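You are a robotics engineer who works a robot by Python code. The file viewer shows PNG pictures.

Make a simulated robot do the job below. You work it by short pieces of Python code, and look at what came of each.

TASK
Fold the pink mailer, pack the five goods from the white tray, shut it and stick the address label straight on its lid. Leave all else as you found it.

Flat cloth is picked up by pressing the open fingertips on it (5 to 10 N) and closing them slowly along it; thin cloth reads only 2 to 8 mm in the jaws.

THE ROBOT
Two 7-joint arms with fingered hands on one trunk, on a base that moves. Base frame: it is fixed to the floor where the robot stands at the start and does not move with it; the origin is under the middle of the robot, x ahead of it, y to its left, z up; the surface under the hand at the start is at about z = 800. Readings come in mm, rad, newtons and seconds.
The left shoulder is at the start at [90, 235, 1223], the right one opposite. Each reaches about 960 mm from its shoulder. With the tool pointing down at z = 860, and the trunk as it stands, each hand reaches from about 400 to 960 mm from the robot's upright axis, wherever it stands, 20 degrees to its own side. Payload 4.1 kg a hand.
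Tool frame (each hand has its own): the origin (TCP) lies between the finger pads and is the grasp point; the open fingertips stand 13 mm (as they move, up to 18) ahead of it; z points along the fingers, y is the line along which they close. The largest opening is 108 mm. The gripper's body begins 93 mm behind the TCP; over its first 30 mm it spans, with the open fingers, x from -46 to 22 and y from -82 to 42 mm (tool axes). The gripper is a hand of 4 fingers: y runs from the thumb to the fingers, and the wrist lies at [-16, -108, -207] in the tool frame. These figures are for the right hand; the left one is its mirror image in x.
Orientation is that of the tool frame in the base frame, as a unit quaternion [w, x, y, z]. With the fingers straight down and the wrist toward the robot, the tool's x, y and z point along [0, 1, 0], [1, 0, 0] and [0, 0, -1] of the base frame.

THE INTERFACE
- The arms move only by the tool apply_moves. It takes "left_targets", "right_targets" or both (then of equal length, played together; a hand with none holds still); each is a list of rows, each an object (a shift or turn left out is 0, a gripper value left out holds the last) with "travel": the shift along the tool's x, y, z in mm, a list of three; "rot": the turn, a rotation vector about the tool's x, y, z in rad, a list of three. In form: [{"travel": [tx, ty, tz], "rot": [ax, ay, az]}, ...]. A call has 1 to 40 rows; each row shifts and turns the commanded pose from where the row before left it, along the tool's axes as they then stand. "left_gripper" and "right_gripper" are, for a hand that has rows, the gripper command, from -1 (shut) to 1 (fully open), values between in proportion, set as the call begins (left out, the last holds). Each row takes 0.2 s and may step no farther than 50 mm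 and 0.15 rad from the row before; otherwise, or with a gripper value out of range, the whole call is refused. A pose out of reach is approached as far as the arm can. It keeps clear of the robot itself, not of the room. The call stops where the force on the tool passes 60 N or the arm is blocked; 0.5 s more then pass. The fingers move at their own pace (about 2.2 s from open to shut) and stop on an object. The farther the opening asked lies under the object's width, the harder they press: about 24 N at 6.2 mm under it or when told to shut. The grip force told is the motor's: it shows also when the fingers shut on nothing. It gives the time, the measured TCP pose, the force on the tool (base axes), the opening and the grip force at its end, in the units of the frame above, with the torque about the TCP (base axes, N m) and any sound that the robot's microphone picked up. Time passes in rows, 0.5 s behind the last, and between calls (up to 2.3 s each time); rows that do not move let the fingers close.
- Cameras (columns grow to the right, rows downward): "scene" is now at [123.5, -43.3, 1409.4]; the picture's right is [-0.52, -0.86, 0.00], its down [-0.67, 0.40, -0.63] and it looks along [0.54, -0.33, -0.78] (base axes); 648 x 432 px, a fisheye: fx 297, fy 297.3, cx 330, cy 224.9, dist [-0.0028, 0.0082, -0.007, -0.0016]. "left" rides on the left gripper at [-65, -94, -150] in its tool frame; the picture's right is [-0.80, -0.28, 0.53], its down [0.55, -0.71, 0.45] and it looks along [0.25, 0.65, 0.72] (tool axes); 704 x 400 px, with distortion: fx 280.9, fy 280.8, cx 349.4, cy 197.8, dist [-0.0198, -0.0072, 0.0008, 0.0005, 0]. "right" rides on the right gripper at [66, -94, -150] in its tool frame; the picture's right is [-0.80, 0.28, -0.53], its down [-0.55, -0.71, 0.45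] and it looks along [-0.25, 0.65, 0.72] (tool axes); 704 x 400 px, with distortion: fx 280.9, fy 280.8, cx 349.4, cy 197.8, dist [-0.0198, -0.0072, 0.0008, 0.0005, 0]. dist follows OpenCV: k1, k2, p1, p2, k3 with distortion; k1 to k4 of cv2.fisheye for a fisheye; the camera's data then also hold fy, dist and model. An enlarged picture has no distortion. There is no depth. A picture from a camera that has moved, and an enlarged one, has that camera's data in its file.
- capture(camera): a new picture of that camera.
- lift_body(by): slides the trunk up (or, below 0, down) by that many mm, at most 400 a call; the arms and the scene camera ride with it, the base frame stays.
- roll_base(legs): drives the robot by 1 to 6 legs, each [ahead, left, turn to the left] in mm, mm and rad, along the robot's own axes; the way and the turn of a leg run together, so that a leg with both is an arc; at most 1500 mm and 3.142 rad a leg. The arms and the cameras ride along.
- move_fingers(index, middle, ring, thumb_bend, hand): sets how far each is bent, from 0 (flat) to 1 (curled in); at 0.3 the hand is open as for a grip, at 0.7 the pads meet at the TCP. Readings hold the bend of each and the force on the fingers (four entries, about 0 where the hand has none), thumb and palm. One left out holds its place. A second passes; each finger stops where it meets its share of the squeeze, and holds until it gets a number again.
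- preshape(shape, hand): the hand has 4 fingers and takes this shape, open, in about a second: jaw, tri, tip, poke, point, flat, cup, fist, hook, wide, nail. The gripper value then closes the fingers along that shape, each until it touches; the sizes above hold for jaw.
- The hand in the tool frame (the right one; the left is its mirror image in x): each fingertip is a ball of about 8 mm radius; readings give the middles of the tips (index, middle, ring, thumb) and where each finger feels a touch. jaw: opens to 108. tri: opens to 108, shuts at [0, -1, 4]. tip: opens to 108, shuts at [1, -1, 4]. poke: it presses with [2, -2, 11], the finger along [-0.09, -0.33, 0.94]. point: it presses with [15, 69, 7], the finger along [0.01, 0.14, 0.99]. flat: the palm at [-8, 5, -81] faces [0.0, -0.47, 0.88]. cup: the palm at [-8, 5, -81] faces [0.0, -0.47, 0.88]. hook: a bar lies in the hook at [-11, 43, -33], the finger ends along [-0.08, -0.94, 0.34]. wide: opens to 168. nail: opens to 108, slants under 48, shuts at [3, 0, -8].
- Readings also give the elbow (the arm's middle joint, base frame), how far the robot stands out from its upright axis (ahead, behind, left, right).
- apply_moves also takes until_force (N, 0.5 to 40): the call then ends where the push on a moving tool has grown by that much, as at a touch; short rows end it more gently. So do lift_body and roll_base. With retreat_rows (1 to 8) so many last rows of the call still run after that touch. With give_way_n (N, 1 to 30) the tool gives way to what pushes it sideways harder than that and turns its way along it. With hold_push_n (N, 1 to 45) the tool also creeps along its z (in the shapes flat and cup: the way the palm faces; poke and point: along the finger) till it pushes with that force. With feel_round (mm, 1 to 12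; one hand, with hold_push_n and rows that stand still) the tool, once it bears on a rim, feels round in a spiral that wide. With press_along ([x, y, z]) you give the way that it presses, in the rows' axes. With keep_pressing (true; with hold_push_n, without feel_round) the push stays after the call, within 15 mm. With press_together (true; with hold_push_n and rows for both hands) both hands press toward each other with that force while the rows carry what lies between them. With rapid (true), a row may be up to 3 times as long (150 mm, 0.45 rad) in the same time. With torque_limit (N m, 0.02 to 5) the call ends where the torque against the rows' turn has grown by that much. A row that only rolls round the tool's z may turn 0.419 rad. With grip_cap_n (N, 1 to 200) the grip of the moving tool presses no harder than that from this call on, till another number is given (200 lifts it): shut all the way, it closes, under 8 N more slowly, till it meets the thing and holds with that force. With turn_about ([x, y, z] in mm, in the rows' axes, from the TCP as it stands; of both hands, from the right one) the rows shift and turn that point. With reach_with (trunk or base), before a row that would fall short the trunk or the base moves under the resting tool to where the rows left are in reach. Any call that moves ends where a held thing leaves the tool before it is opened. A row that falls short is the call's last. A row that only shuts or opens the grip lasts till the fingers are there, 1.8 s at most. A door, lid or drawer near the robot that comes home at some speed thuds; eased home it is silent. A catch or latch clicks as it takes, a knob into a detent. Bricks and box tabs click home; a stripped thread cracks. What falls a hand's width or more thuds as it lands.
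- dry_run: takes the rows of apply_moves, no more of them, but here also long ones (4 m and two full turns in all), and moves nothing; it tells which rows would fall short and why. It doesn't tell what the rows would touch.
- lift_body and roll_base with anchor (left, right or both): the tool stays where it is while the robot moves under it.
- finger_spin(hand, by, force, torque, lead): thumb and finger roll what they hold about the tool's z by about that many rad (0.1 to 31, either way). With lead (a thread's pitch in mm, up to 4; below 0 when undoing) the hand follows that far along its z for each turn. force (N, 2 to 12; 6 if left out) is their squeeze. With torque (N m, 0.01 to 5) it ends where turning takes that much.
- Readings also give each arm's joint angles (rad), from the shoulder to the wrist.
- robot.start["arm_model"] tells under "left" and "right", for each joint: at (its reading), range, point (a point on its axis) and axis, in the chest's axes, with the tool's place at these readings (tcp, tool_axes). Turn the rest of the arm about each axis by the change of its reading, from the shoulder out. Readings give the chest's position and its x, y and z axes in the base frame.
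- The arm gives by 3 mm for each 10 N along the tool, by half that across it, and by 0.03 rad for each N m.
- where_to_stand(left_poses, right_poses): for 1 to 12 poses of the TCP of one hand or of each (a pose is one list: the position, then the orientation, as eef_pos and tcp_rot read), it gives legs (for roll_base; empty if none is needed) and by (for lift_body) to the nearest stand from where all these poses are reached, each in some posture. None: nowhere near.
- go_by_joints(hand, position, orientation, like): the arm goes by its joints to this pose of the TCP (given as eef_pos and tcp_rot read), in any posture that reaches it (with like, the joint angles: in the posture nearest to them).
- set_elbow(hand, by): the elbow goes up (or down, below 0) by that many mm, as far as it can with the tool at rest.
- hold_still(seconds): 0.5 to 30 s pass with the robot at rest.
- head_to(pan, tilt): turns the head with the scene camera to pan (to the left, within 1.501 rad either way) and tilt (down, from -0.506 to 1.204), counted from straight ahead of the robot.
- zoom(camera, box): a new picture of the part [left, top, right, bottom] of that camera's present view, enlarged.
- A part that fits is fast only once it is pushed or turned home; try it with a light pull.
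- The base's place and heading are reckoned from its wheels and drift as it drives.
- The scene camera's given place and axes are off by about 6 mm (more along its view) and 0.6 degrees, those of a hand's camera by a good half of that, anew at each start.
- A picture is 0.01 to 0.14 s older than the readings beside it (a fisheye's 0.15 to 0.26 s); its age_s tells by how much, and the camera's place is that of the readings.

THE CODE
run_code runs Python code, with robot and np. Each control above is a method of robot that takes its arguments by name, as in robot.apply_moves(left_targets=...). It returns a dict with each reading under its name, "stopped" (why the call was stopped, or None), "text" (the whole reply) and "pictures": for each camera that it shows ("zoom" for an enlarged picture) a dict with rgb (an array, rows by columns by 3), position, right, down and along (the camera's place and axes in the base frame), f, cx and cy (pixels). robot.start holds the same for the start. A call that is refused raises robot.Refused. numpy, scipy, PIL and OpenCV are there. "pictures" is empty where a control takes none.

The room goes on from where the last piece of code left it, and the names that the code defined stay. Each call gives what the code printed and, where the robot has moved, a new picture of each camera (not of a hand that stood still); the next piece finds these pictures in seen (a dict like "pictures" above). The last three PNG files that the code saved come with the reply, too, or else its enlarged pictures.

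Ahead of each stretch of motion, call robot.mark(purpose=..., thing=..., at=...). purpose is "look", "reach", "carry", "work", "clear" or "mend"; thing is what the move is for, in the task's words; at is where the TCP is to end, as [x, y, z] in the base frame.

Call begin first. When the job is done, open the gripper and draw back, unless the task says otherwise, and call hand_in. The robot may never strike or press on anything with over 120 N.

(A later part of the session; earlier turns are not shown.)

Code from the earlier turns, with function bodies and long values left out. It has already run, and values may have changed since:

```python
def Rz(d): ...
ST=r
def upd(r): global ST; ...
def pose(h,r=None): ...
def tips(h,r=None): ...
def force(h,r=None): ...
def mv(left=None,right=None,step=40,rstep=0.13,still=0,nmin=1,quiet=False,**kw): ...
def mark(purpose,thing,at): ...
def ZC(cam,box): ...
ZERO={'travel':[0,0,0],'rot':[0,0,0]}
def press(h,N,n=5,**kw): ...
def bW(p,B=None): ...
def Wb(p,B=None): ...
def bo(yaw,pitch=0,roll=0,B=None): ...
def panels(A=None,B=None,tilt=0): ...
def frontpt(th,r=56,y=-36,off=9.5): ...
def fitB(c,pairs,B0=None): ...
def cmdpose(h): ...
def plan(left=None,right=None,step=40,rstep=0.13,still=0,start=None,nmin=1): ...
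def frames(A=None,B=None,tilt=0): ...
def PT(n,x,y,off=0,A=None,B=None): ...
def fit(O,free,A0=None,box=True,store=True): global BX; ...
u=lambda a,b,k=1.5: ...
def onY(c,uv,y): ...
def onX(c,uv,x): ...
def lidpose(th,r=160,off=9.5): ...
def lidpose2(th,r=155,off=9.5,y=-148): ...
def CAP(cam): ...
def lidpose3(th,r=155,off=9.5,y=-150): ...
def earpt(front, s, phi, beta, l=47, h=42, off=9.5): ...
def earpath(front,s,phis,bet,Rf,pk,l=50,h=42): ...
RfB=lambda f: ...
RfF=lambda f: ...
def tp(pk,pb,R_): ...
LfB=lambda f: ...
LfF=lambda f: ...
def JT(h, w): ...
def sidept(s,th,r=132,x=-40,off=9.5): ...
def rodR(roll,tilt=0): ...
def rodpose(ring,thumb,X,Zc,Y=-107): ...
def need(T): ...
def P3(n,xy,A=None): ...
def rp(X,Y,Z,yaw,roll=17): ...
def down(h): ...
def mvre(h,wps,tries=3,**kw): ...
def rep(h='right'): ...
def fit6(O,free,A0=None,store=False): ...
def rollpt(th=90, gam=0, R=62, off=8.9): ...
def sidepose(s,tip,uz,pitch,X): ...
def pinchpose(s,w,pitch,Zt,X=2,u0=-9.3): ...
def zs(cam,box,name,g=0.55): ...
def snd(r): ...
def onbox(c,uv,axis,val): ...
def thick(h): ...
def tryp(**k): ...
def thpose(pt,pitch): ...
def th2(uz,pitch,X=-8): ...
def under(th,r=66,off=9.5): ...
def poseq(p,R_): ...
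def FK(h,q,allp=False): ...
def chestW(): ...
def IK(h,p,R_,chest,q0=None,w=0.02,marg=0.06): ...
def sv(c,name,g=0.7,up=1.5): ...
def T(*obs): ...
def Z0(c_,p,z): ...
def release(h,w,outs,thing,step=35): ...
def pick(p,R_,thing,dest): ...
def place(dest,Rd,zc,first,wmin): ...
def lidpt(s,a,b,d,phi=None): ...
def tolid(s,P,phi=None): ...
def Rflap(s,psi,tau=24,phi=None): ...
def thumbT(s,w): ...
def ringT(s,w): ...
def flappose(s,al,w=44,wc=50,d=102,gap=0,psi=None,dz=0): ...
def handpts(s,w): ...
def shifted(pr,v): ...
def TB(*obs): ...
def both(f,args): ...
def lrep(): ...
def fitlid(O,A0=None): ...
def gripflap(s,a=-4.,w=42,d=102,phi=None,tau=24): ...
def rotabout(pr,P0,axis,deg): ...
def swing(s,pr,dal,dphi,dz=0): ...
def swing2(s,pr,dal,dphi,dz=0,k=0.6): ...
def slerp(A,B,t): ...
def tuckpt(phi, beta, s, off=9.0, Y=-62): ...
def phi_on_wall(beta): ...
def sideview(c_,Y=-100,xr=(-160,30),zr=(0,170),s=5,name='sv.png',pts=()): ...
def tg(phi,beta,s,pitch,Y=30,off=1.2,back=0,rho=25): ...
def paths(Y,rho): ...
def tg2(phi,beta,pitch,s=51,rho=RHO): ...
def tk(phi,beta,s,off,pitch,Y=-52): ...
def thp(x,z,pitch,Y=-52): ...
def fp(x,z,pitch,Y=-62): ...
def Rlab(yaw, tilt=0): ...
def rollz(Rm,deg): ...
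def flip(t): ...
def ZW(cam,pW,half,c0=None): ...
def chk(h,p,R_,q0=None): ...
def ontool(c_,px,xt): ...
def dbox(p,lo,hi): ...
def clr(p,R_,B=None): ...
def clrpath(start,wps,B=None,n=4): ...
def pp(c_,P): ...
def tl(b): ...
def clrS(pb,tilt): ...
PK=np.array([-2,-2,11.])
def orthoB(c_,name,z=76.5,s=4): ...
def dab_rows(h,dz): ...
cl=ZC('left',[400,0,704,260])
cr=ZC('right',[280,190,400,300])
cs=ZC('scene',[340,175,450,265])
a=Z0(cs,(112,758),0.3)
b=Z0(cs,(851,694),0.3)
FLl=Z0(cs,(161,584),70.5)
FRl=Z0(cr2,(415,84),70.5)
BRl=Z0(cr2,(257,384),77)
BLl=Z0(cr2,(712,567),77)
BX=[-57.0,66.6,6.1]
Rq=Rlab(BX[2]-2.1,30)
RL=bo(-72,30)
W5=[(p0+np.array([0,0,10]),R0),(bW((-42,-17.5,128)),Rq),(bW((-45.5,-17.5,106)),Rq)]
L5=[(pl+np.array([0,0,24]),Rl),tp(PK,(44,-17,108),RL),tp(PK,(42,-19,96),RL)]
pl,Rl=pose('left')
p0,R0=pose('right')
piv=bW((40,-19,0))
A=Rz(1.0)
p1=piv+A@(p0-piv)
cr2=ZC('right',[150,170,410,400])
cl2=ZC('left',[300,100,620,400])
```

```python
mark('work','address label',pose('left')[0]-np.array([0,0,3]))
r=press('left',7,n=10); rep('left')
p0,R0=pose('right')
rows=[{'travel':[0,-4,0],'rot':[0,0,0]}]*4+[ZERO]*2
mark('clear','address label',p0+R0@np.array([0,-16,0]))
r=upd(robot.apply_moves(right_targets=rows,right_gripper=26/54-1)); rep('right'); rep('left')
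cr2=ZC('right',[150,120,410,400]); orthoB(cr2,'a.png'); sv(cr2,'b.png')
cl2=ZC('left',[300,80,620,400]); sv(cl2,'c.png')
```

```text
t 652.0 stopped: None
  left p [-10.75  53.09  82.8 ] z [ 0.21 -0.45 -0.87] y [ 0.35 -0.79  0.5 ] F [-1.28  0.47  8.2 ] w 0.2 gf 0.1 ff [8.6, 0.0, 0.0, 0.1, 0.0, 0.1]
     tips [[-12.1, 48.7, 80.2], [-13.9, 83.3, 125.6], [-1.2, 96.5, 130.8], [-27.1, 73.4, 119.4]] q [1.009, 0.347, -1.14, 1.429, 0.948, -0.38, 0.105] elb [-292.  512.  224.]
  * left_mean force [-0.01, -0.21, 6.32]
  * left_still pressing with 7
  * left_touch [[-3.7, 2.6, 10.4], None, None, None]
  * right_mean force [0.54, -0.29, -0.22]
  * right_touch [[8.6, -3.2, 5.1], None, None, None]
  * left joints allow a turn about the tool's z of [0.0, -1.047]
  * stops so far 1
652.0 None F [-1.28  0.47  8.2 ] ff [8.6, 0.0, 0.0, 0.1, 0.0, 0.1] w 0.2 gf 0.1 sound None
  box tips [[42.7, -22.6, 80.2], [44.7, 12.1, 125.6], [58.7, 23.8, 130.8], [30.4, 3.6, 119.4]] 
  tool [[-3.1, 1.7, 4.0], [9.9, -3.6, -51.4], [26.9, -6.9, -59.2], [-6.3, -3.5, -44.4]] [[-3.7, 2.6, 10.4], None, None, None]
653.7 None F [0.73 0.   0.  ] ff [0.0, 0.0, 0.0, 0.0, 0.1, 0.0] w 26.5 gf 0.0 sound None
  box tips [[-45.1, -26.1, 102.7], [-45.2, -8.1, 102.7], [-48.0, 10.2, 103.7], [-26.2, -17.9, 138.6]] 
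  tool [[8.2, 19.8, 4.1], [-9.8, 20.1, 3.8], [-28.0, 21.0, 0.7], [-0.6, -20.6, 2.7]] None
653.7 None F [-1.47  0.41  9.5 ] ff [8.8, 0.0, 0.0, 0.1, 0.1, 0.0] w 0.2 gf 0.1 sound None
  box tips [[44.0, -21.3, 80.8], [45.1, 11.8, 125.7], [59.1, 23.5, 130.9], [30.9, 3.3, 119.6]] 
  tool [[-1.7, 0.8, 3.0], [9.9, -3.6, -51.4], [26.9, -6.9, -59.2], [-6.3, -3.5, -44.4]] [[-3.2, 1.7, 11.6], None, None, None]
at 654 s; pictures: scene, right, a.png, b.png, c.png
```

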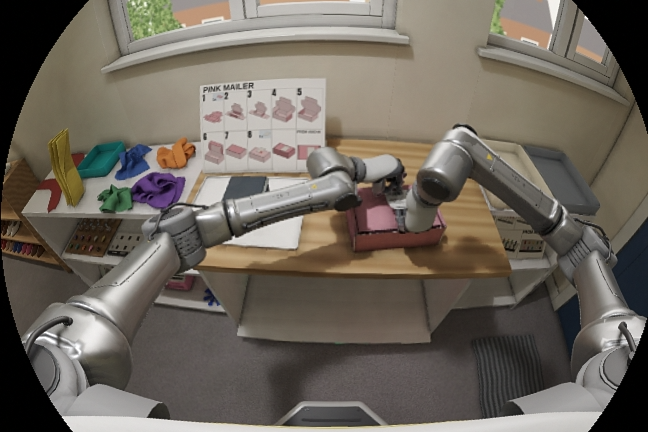

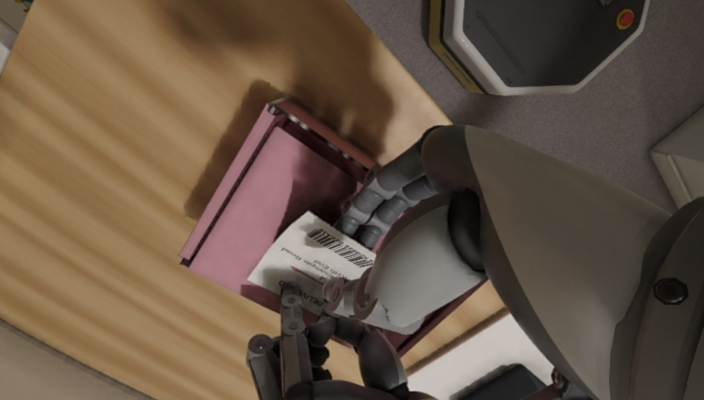

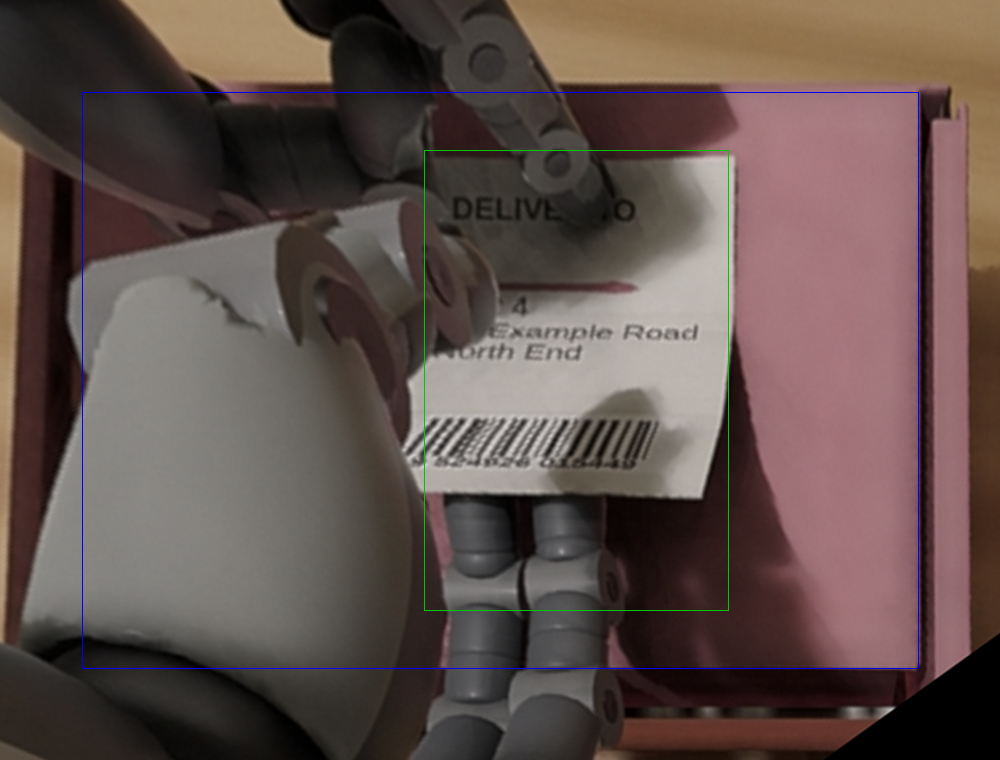

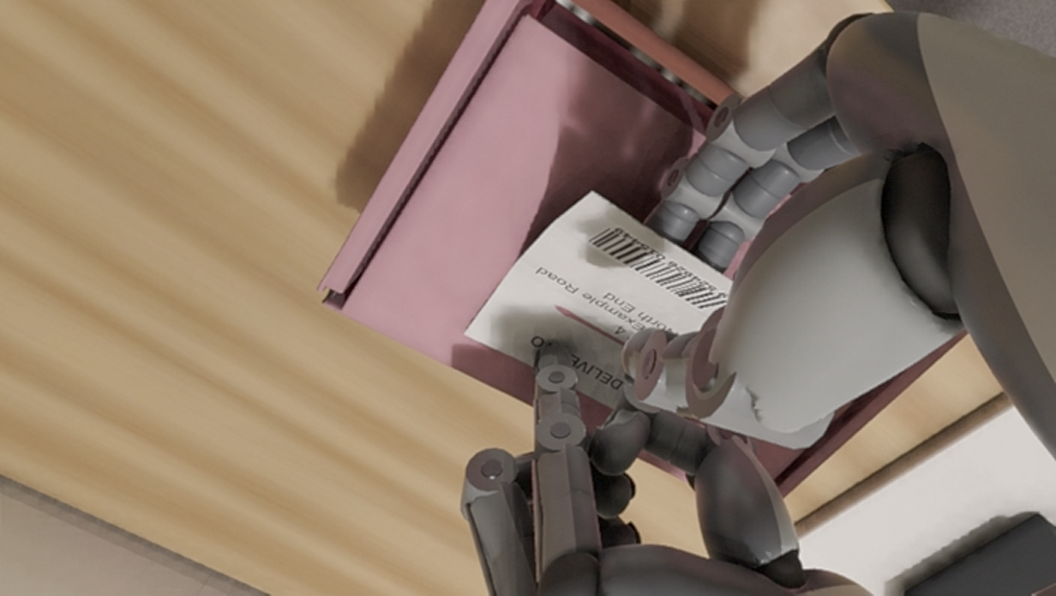

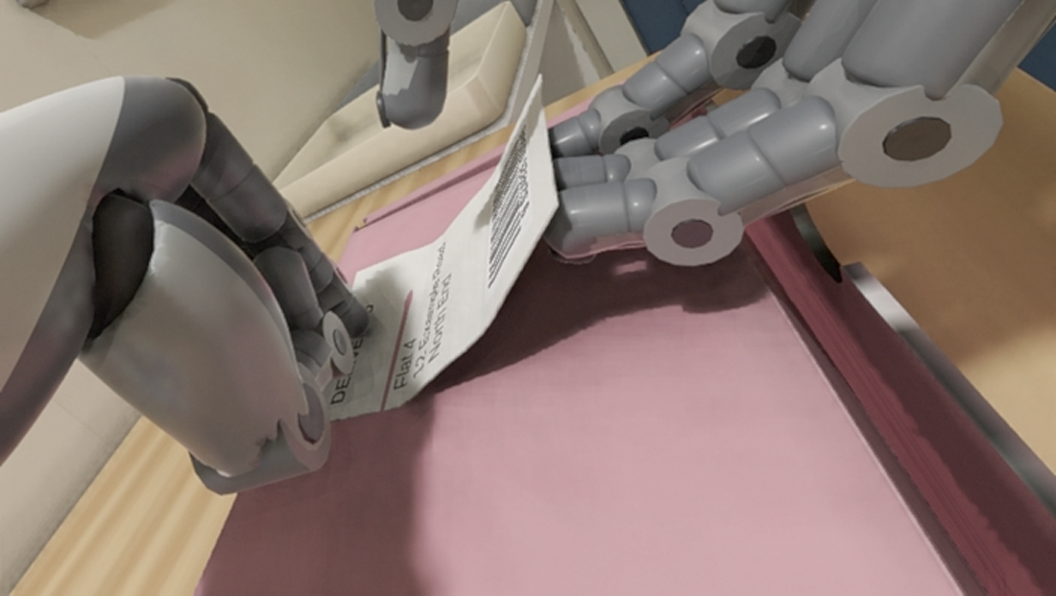

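```python
p0,R0=pose('right'); b0=Wb(p0)
mark('clear','address label',bW(b0+np.array([-45,0,0])))
r=mv(right=[(bW(b0+np.array([-45,0,0])),R0)],step=4,until_force=2.0); rep('right'); rep('left')
cr2=ZC('right',[150,120,410,400]); orthoB(cr2,'a.png'); sv(cr2,'b.png')
cl2=ZC('left',[300,80,620,400]); sv(cl2,'c.png')
```

```text
t 656.8 stopped: None
  right p [-137.36   39.68  120.1 ] z [ 0.87  0.08 -0.49] y [-0.49 -0.04 -0.87] F [ 0.26 -0.55  0.4 ] w 26.5 gf 0.0 ff [0.1, 0.1, 0.0, 0.0, 0.0, 0.0]
     tips [[-142.9, 31.1, 100.8], [-144.8, 49.0, 100.8], [-149.6, 66.9, 101.8], [-124.9, 41.2, 136.7]] q [0.759, 0.892, -0.702, 2.086, -2.248, 1.63, 0.976] elb [-381. -263.  254.]
  * left_still pressing with 7
  * left_touch [[-2.0, -2.3, 7.6], None, None, None]
  * right joints allow a turn about the tool's z of [3.142, -2.443]
  * stops so far 1
656.8 None F [ 0.26 -0.55  0.4 ] ff [0.1, 0.1, 0.0, 0.0, 0.0, 0.0] w 26.5 gf 0.0 sound None
  box tips [[-89.1, -26.1, 100.8], [-89.2, -8.1, 100.8], [-92.0, 10.1, 101.8], [-70.2, -18.0, 136.7]] 
  tool [[8.2, 19.8, 4.1], [-9.8, 20.1, 3.8], [-28.0, 21.0, 0.7], [-0.6, -20.6, 2.7]] None
656.8 None F [ 0.28 -1.69  8.  ] ff [7.4, 0.0, 0.0, 0.0, 0.1, 0.0] w 0.2 gf 0.1 sound None
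  box tips [[43.4, -19.7, 81.1], [45.1, 11.7, 125.4], [59.2, 23.4, 130.6], [30.9, 3.3, 119.3]] 
  tool [[-1.8, -0.3, 1.6], [9.9, -3.6, -51.4], [26.9, -6.9, -59.2], [-6.3, -3.5, -44.4]] [[-2.0, -2.3, 7.6], None, None, None]
at 657 s; pictures: scene, right, a.png, b.png, c.png
```

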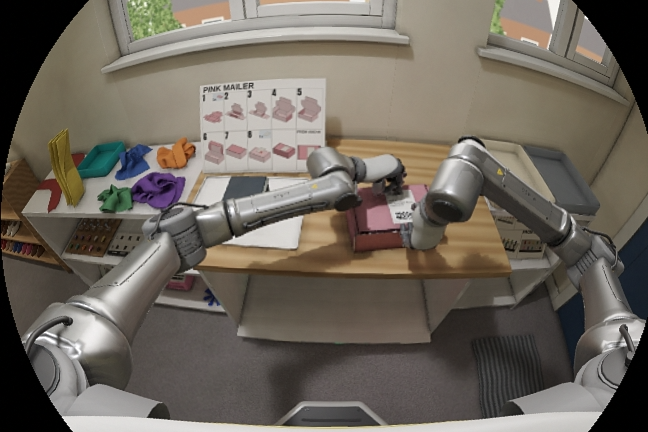

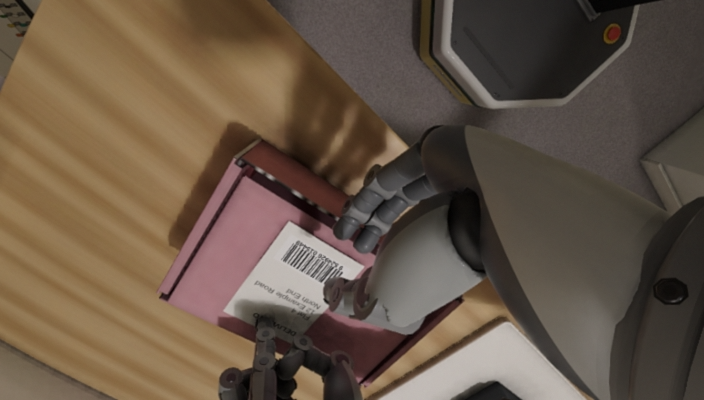

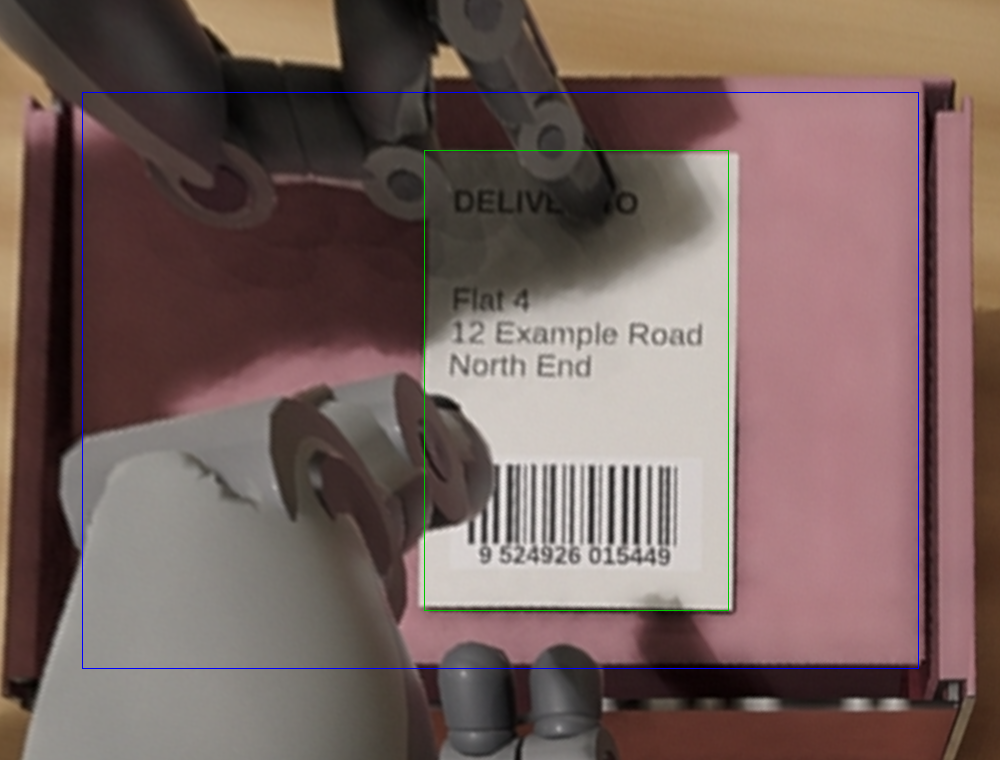

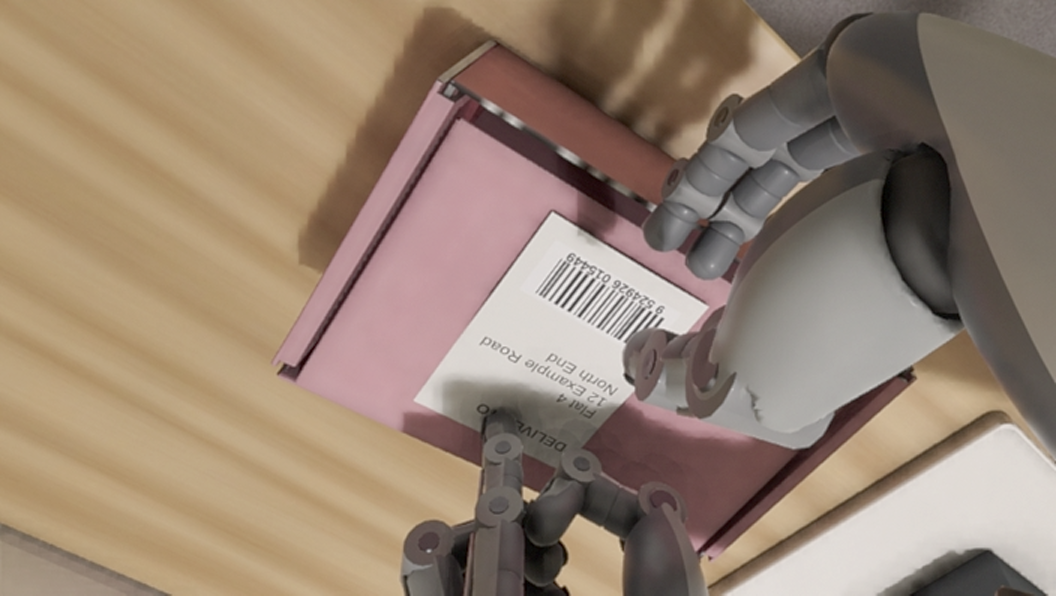

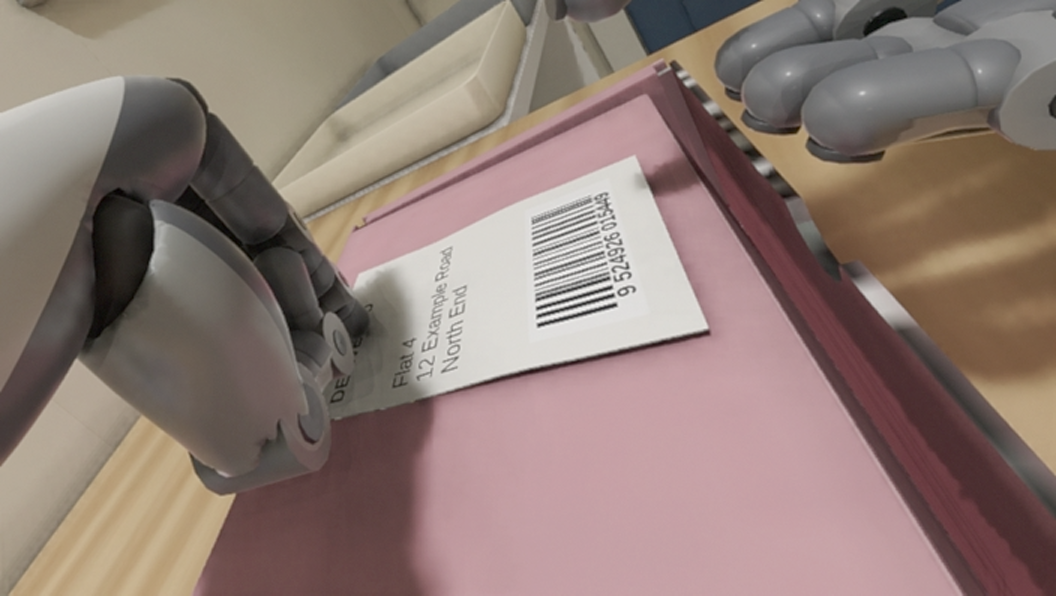

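```python
TIP=np.array([-3.2,0.8,2.6])
def zlid(X): return 76.5-(72-X)/144*6
def hop(X,Y,right=None,up=9):
    b=Wb(tips('left')[0]); Rl=RL
    w=[tp(TIP,(b[0],b[1],b[2]+up),Rl),tp(TIP,(X,Y,zlid(X)+7.3+up-1),Rl),tp(TIP,(X,Y,zlid(X)+7.3+1.5),Rl)]
    mark('work','address label',w[-1][0])
    return mv(left=w,right=right,step=16,quiet=True)
p0,R0=pose('right'); pr=p0+np.array([-40,-8,22])
r=hop(0,-20,right=[(p0+(pr-p0)*0.3,R0),(p0+(pr-p0)*0.9,R0),(pr,R0)]); rep('left')
cl1=ZC('left',[300,120,620,400]); sv(cl1,'a.png')
r=upd(robot.apply_moves(left_targets=[ZERO]*7,hold_push_n=5)); rep('left'); print(ST.get('left_mean force'))
cr2=ZC('right',[150,120,410,400]); orthoB(cr2,'b.png')
cl2=ZC('left',[300,120,620,400]); sv(cl2,'c.png')
```

```text
658.1 None F [-0.14 -0.25  0.5 ] ff [0.6, 0.0, 0.0, 0.0, 0.0, 0.1] w 0.2 gf 0.0 sound None
  box tips [[-1.5, -16.0, 80.5], [2.2, 14.0, 125.5], [16.4, 25.6, 130.5], [-12.1, 5.6, 119.6]] 
  tool [[-2.7, -2.4, 1.3], [9.9, -3.6, -51.4], [26.9, -6.9, -59.2], [-6.3, -3.5, -44.4]] [[-2.9, -6.9, 8.0], None, None, None]
659.8 None F [-1.06  1.15  6.1 ] ff [5.9, 0.0, 0.0, 0.0, 0.1, 0.0] w 0.2 gf 0.0 sound None
  box tips [[1.9, -22.2, 78.2], [2.9, 12.5, 123.2], [17.0, 24.2, 128.2], [-11.4, 4.1, 117.3]] 
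  tool [[-1.5, 1.9, 4.0], [9.9, -3.6, -51.4], [26.9, -6.9, -59.2], [-6.3, -3.5, -44.4]] [[-2.0, -1.4, 8.5], None, None, None]
[-0.18, 0.7, 3.03]
at 660 s; pictures: scene, right, left, a.png, b.png, c.png
```

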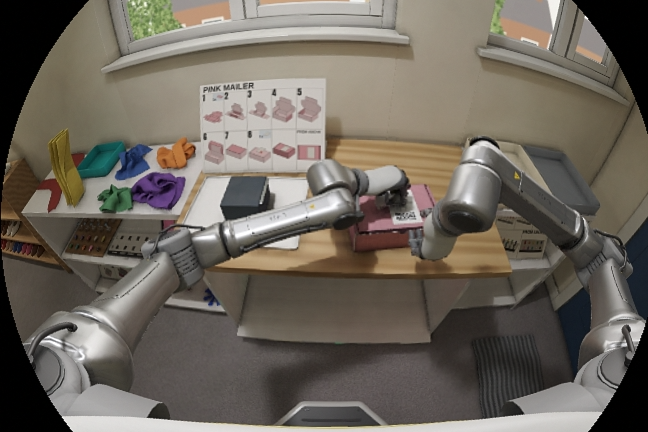

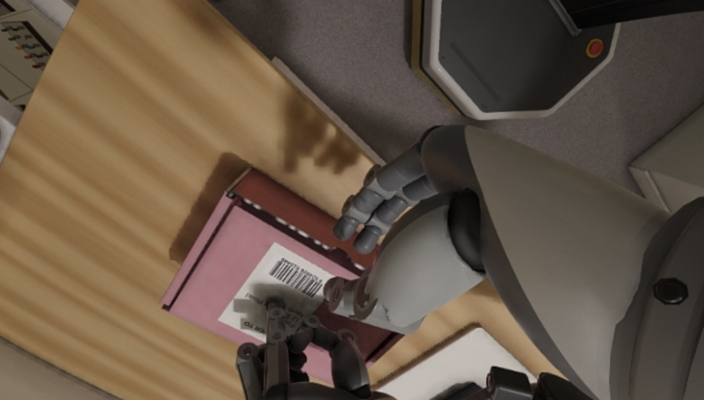

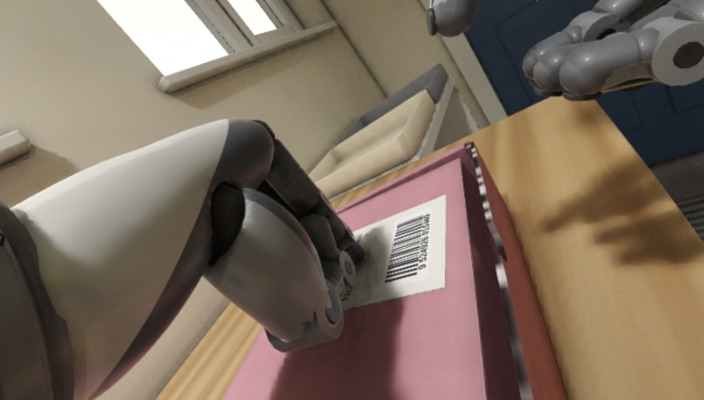

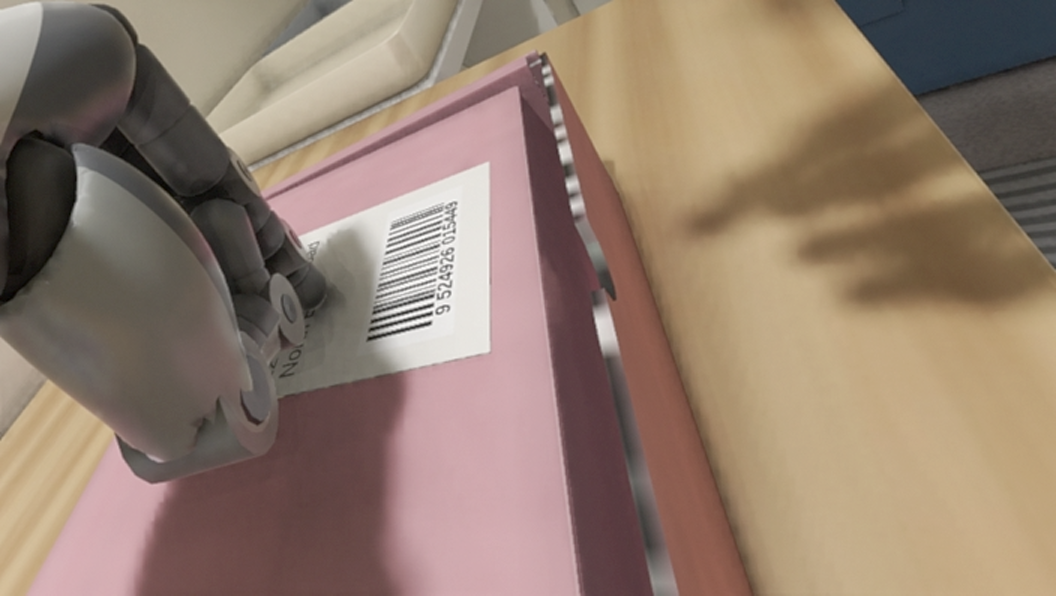

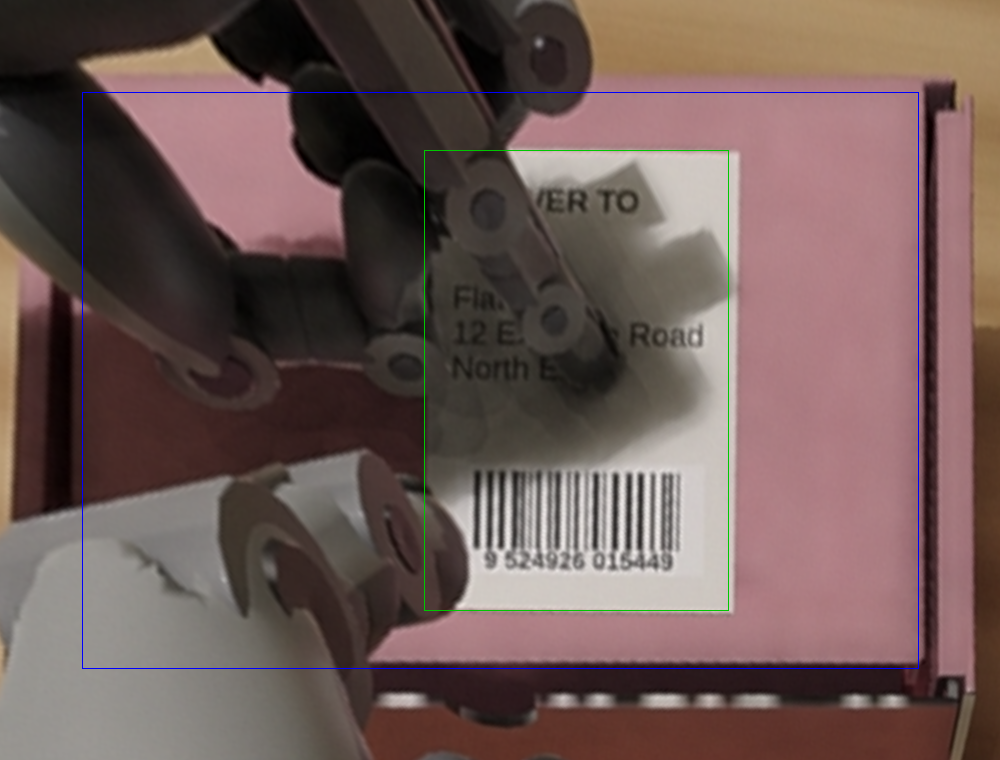

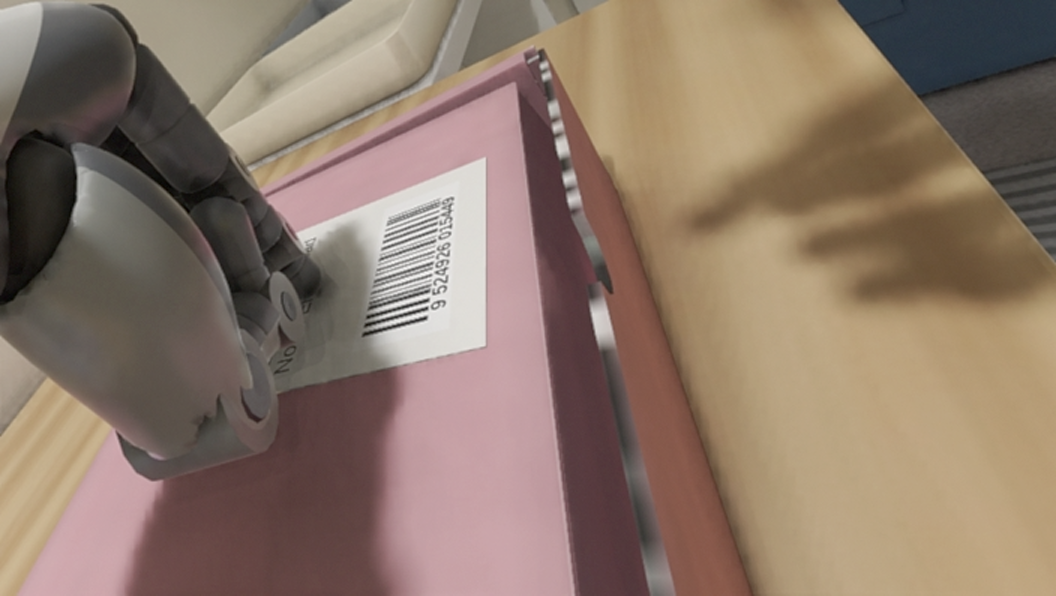

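```python
for X,Y,N in [(-40,-20,4),(-42,-45,4),(0,-45,5),(42,-45,5)]:
    r=hop(X,Y,up=8)
    r=upd(robot.apply_moves(left_targets=[ZERO]*7,hold_push_n=N))
    b=Wb(tips('left')[0]); print(X,Y,b.round(1),'sink',round(zlid(b[0])+7.3-b[2],1),force('left'),ST['left_finger forces'][0],ST.get('sound'),r['stopped'])
    if r['stopped'] or zlid(b[0])+7.3-b[2]>6.5: break
cr2=ZC('right',[150,120,410,400]); orthoB(cr2,'b.png')
cl2=ZC('left',[300,120,620,400]); sv(cl2,'c.png')
```

```text
-40 -20 [-38.5 -20.9  78.5] sink 0.7 [-0.29  0.65  3.4 ] 2.9 None None
-42 -45 [-40.3 -43.6  79.9] sink -0.8 [ 0.62 -1.8   5.5 ] 5.2 None None
0 -45 [  2.3 -44.4  79.8] sink 1.1 [-0.96 -0.28  4.1 ] 4.4 None None
42 -45 [ 44.3 -45.3  79.8] sink 2.9 [-1.1   0.93  5.  ] 4.6 None None
at 672 s; pictures: scene, left, b.png, c.png
```

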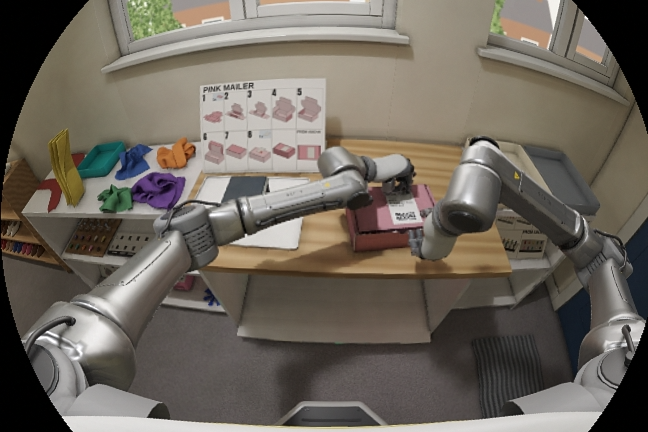

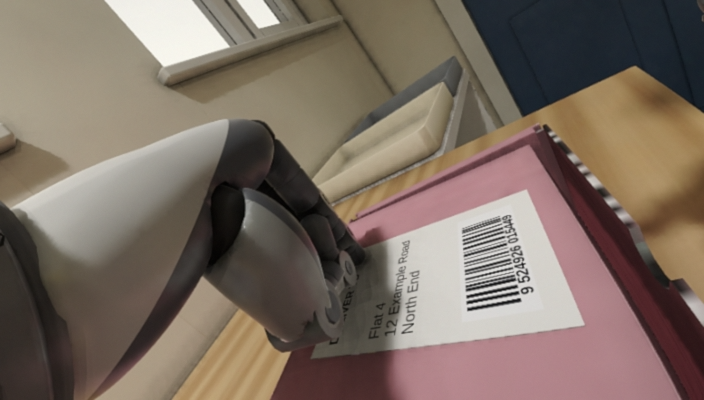

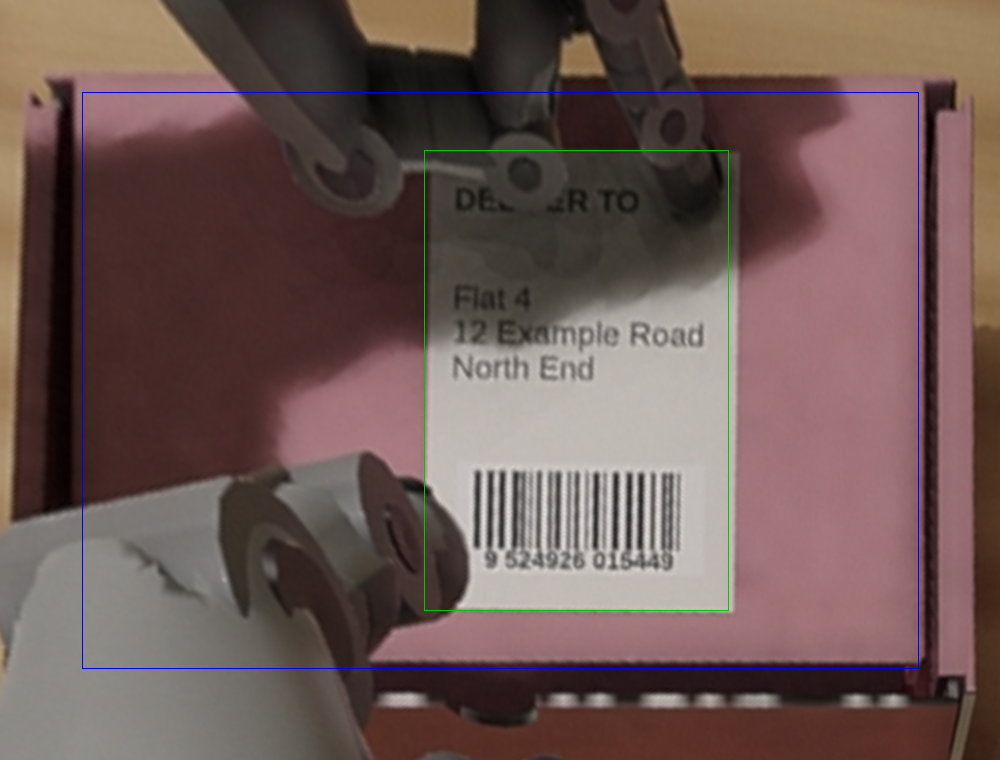

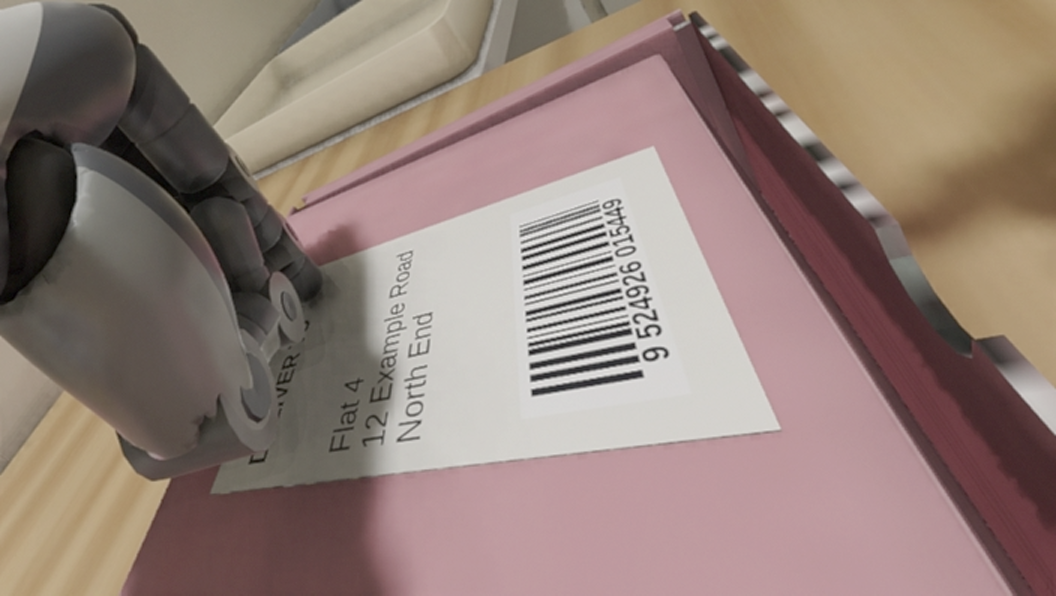

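```python
for X,Y,N in [(42,6,5),(0,6,5),(-42,6,5)]:
    r=hop(X,Y,up=8)
    r=upd(robot.apply_moves(left_targets=[ZERO]*7,hold_push_n=N))
    b=Wb(tips('left')[0]); print(X,Y,b.round(1),'sink',round(zlid(b[0])+7.3-b[2],1),force('left'),ST['left_finger forces'][0],ST.get('sound'),r['stopped'])
    if r['stopped'] or zlid(b[0])+7.3-b[2]>6.5: break
cr2=ZC('right',[150,120,410,400]); orthoB(cr2,'b.png')
cl2=ZC('left',[300,120,620,400]); sv(cl2,'c.png')
```

```text
42 6 [43.2  6.9 80.5] sink 2.1 [-0.69  0.95  3.3 ] 3.6 None None
0 6 [-0.2  5.6 80.7] sink 0.1 [-0.24  1.91  5.6 ] 5.2 None None
-42 6 [-40.3   5.4  79.3] sink -0.2 [-0.17  0.58  3.9 ] 4.3 None None
at 682 s; pictures: scene, left, b.png, c.png
```

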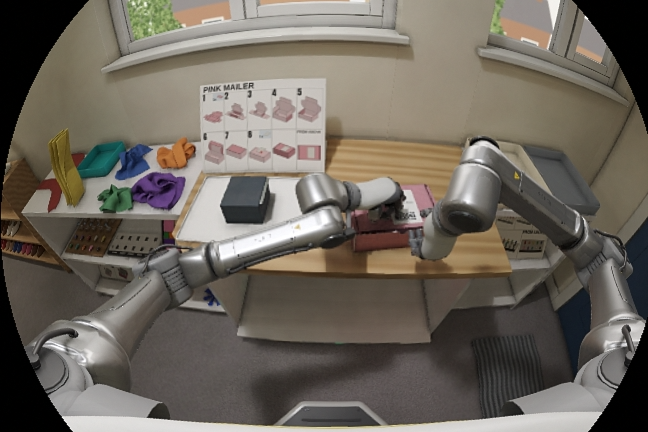

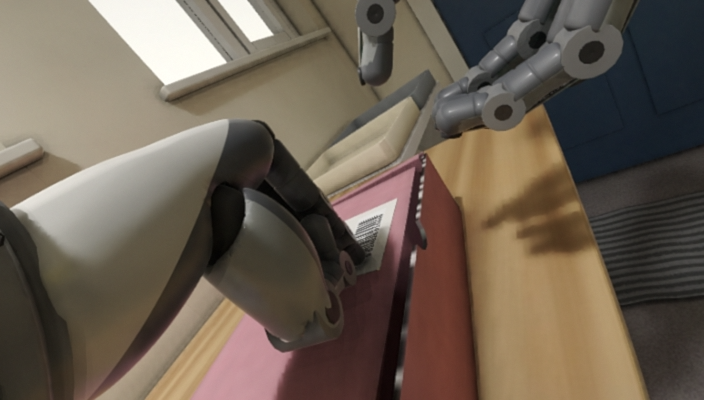

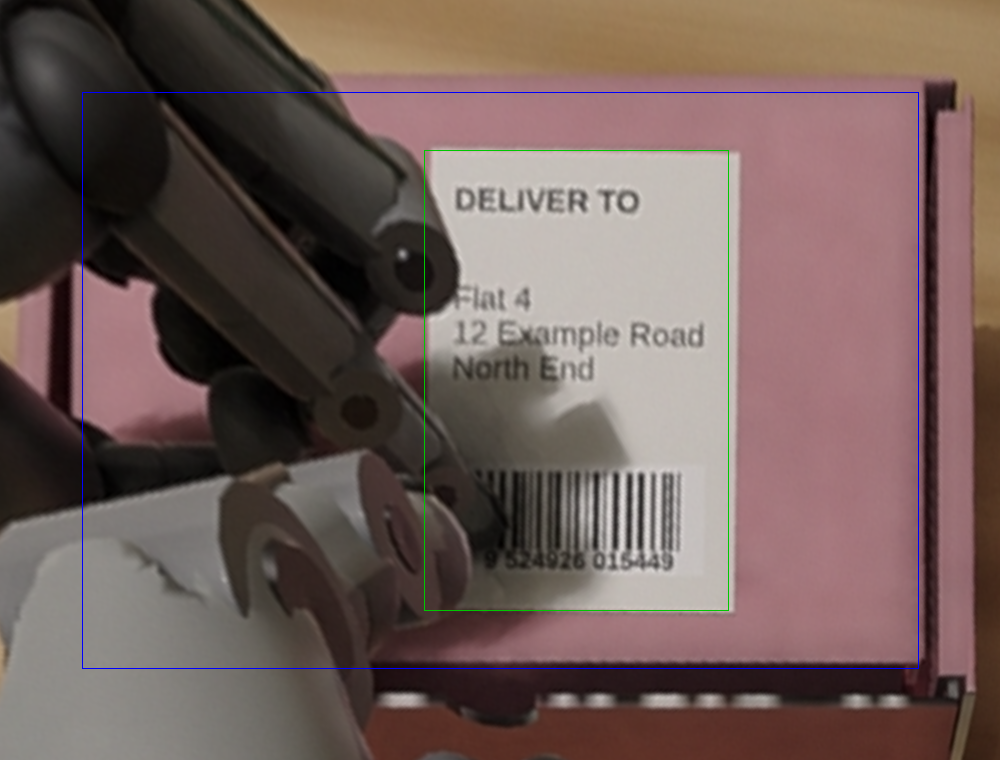

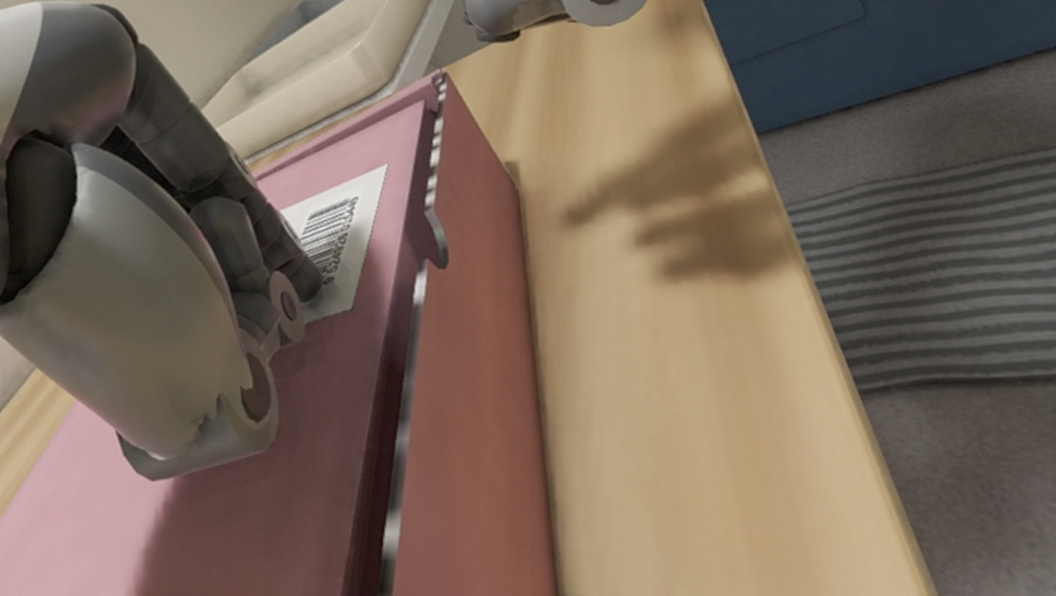

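```python
pl,Rl=pose('left'); p0,R0=pose('right')
L6=[(pl+np.array([0,3,25]),Rl),(pl+np.array([-25,70,105]),Rl),(np.array([-190,290,235.]),bo(-62,25))]
W6=[(p0+np.array([-2,-8,12]),R0),(p0+np.array([-8,-45,55]),R0),(np.array([-190,-70,235.]),Rlab(12,35))]
if tryp(left=L6,right=W6):
    mark('clear','pink mailer',L6[-1][0])
    r=mv(left=L6,right=W6,step=30,right_gripper=1); snd(r)
    r=upd(robot.preshape(shape='jaw',hand='left')); rep('left'); rep('right')
```

```text
every row is in reach
t 685.1 stopped: None
  left p [-189.96  289.14  234.8 ] z [ 0.24 -0.35 -0.91] y [ 0.51 -0.75  0.42] F [ 0.15 -0.16 -0.2 ] w 0.2 gf 0.0 ff [0.0, 0.0, 0.1, 0.0, 0.0, 0.0]
     tips [[-191.3, 286.2, 232.5], [-195.9, 315.4, 279.8], [-185.4, 330.2, 285.5], [-207.5, 303.7, 273.6]] q [0.693, 0.988, -0.757, 2.477, 0.761, -0.894, 0.586] elb [-411.  750.  266.]
  right p [-189.55  -69.64  234.4 ] z [ 0.8   0.17 -0.58] y [-0.56 -0.12 -0.82] F [ 1.51 -0.19 -0.1 ] w 105.2 gf 0.1 ff [0.1, 0.0, 0.0, 0.0, 0.1, 0.0]
     tips [[-219.0, -85.4, 182.2], [-222.8, -66.5, 181.7], [-230.0, -50.9, 183.7], [-154.2, -55.5, 283.8]] q [0.702, 1.288, -0.412, 2.169, -1.765, 1.641, 0.696] elb [-461. -352.  361.]
  * left joints allow a turn about the tool's z of [4.014, -0.175]
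  * right joints allow a turn about the tool's z of [3.665, -1.222]
  * stops so far 1
686.0 None F [ 1.04 -0.01  0.  ] ff [0.1, 0.0, 0.1, 0.0, 0.0, 0.1] w 100.0 gf 0.0 sound None
  box tips [[-89.1, 181.9, 255.2], [-75.4, 194.2, 253.7], [-59.5, 204.6, 257.0], [-127.0, 283.9, 207.3]] 
  tool [[-8.3, 59.5, 5.3], [9.6, 55.0, 4.8], [28.5, 54.9, 1.1], [6.7, -58.4, 3.1]] None
686.0 None F [-0.4  0.3  0.3] ff [0.1, 0.1, 0.0, 0.1, 0.0, 0.0] w 105.2 gf 0.1 sound None
  box tips [[-177.2, -133.9, 182.1], [-179.0, -114.7, 181.6], [-184.5, -98.5, 183.6], [-109.6, -111.1, 283.7]] 
  tool [[9.0, 61.2, 3.9], [-10.3, 61.4, 4.4], [-27.0, 61.9, 0.1], [-6.2, -62.0, 2.2]] None
at 686 s; pictures: scene, right, left
```

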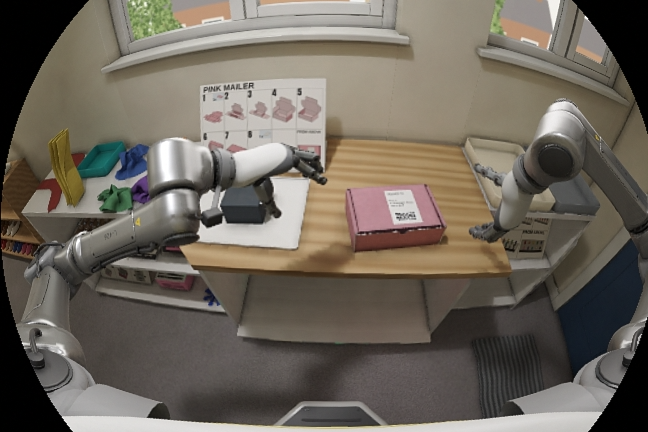

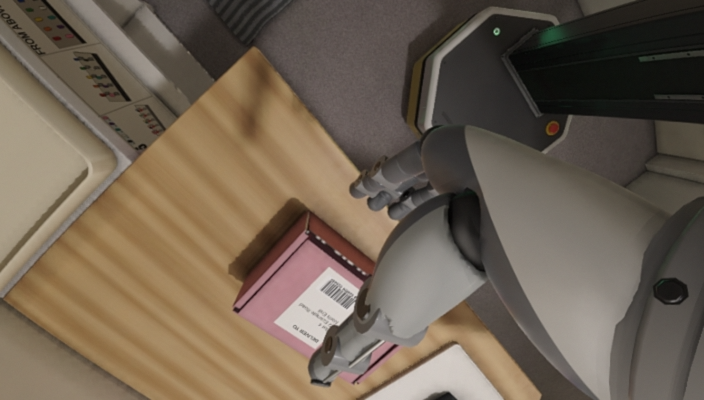

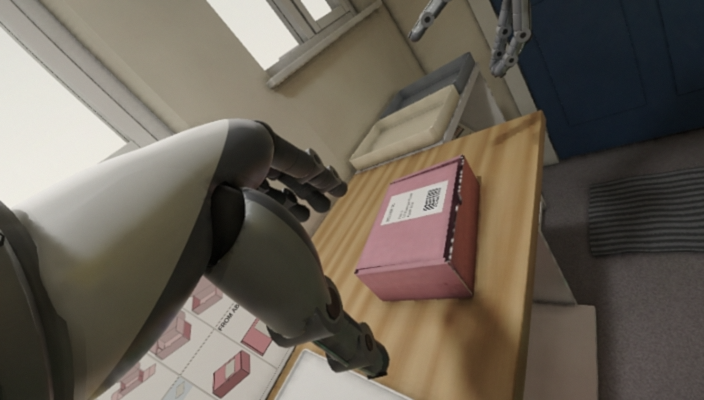

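```python
cs=ZC('scene',[335,165,455,265]); sv(cs,'a.png')
cl=ZC('left',[340,140,500,310]); sv(cl,'b.png')
orthoB(cs,'c.png',s=4);
```

```text
at 686 s; pictures: a.png, b.png, c.png
```

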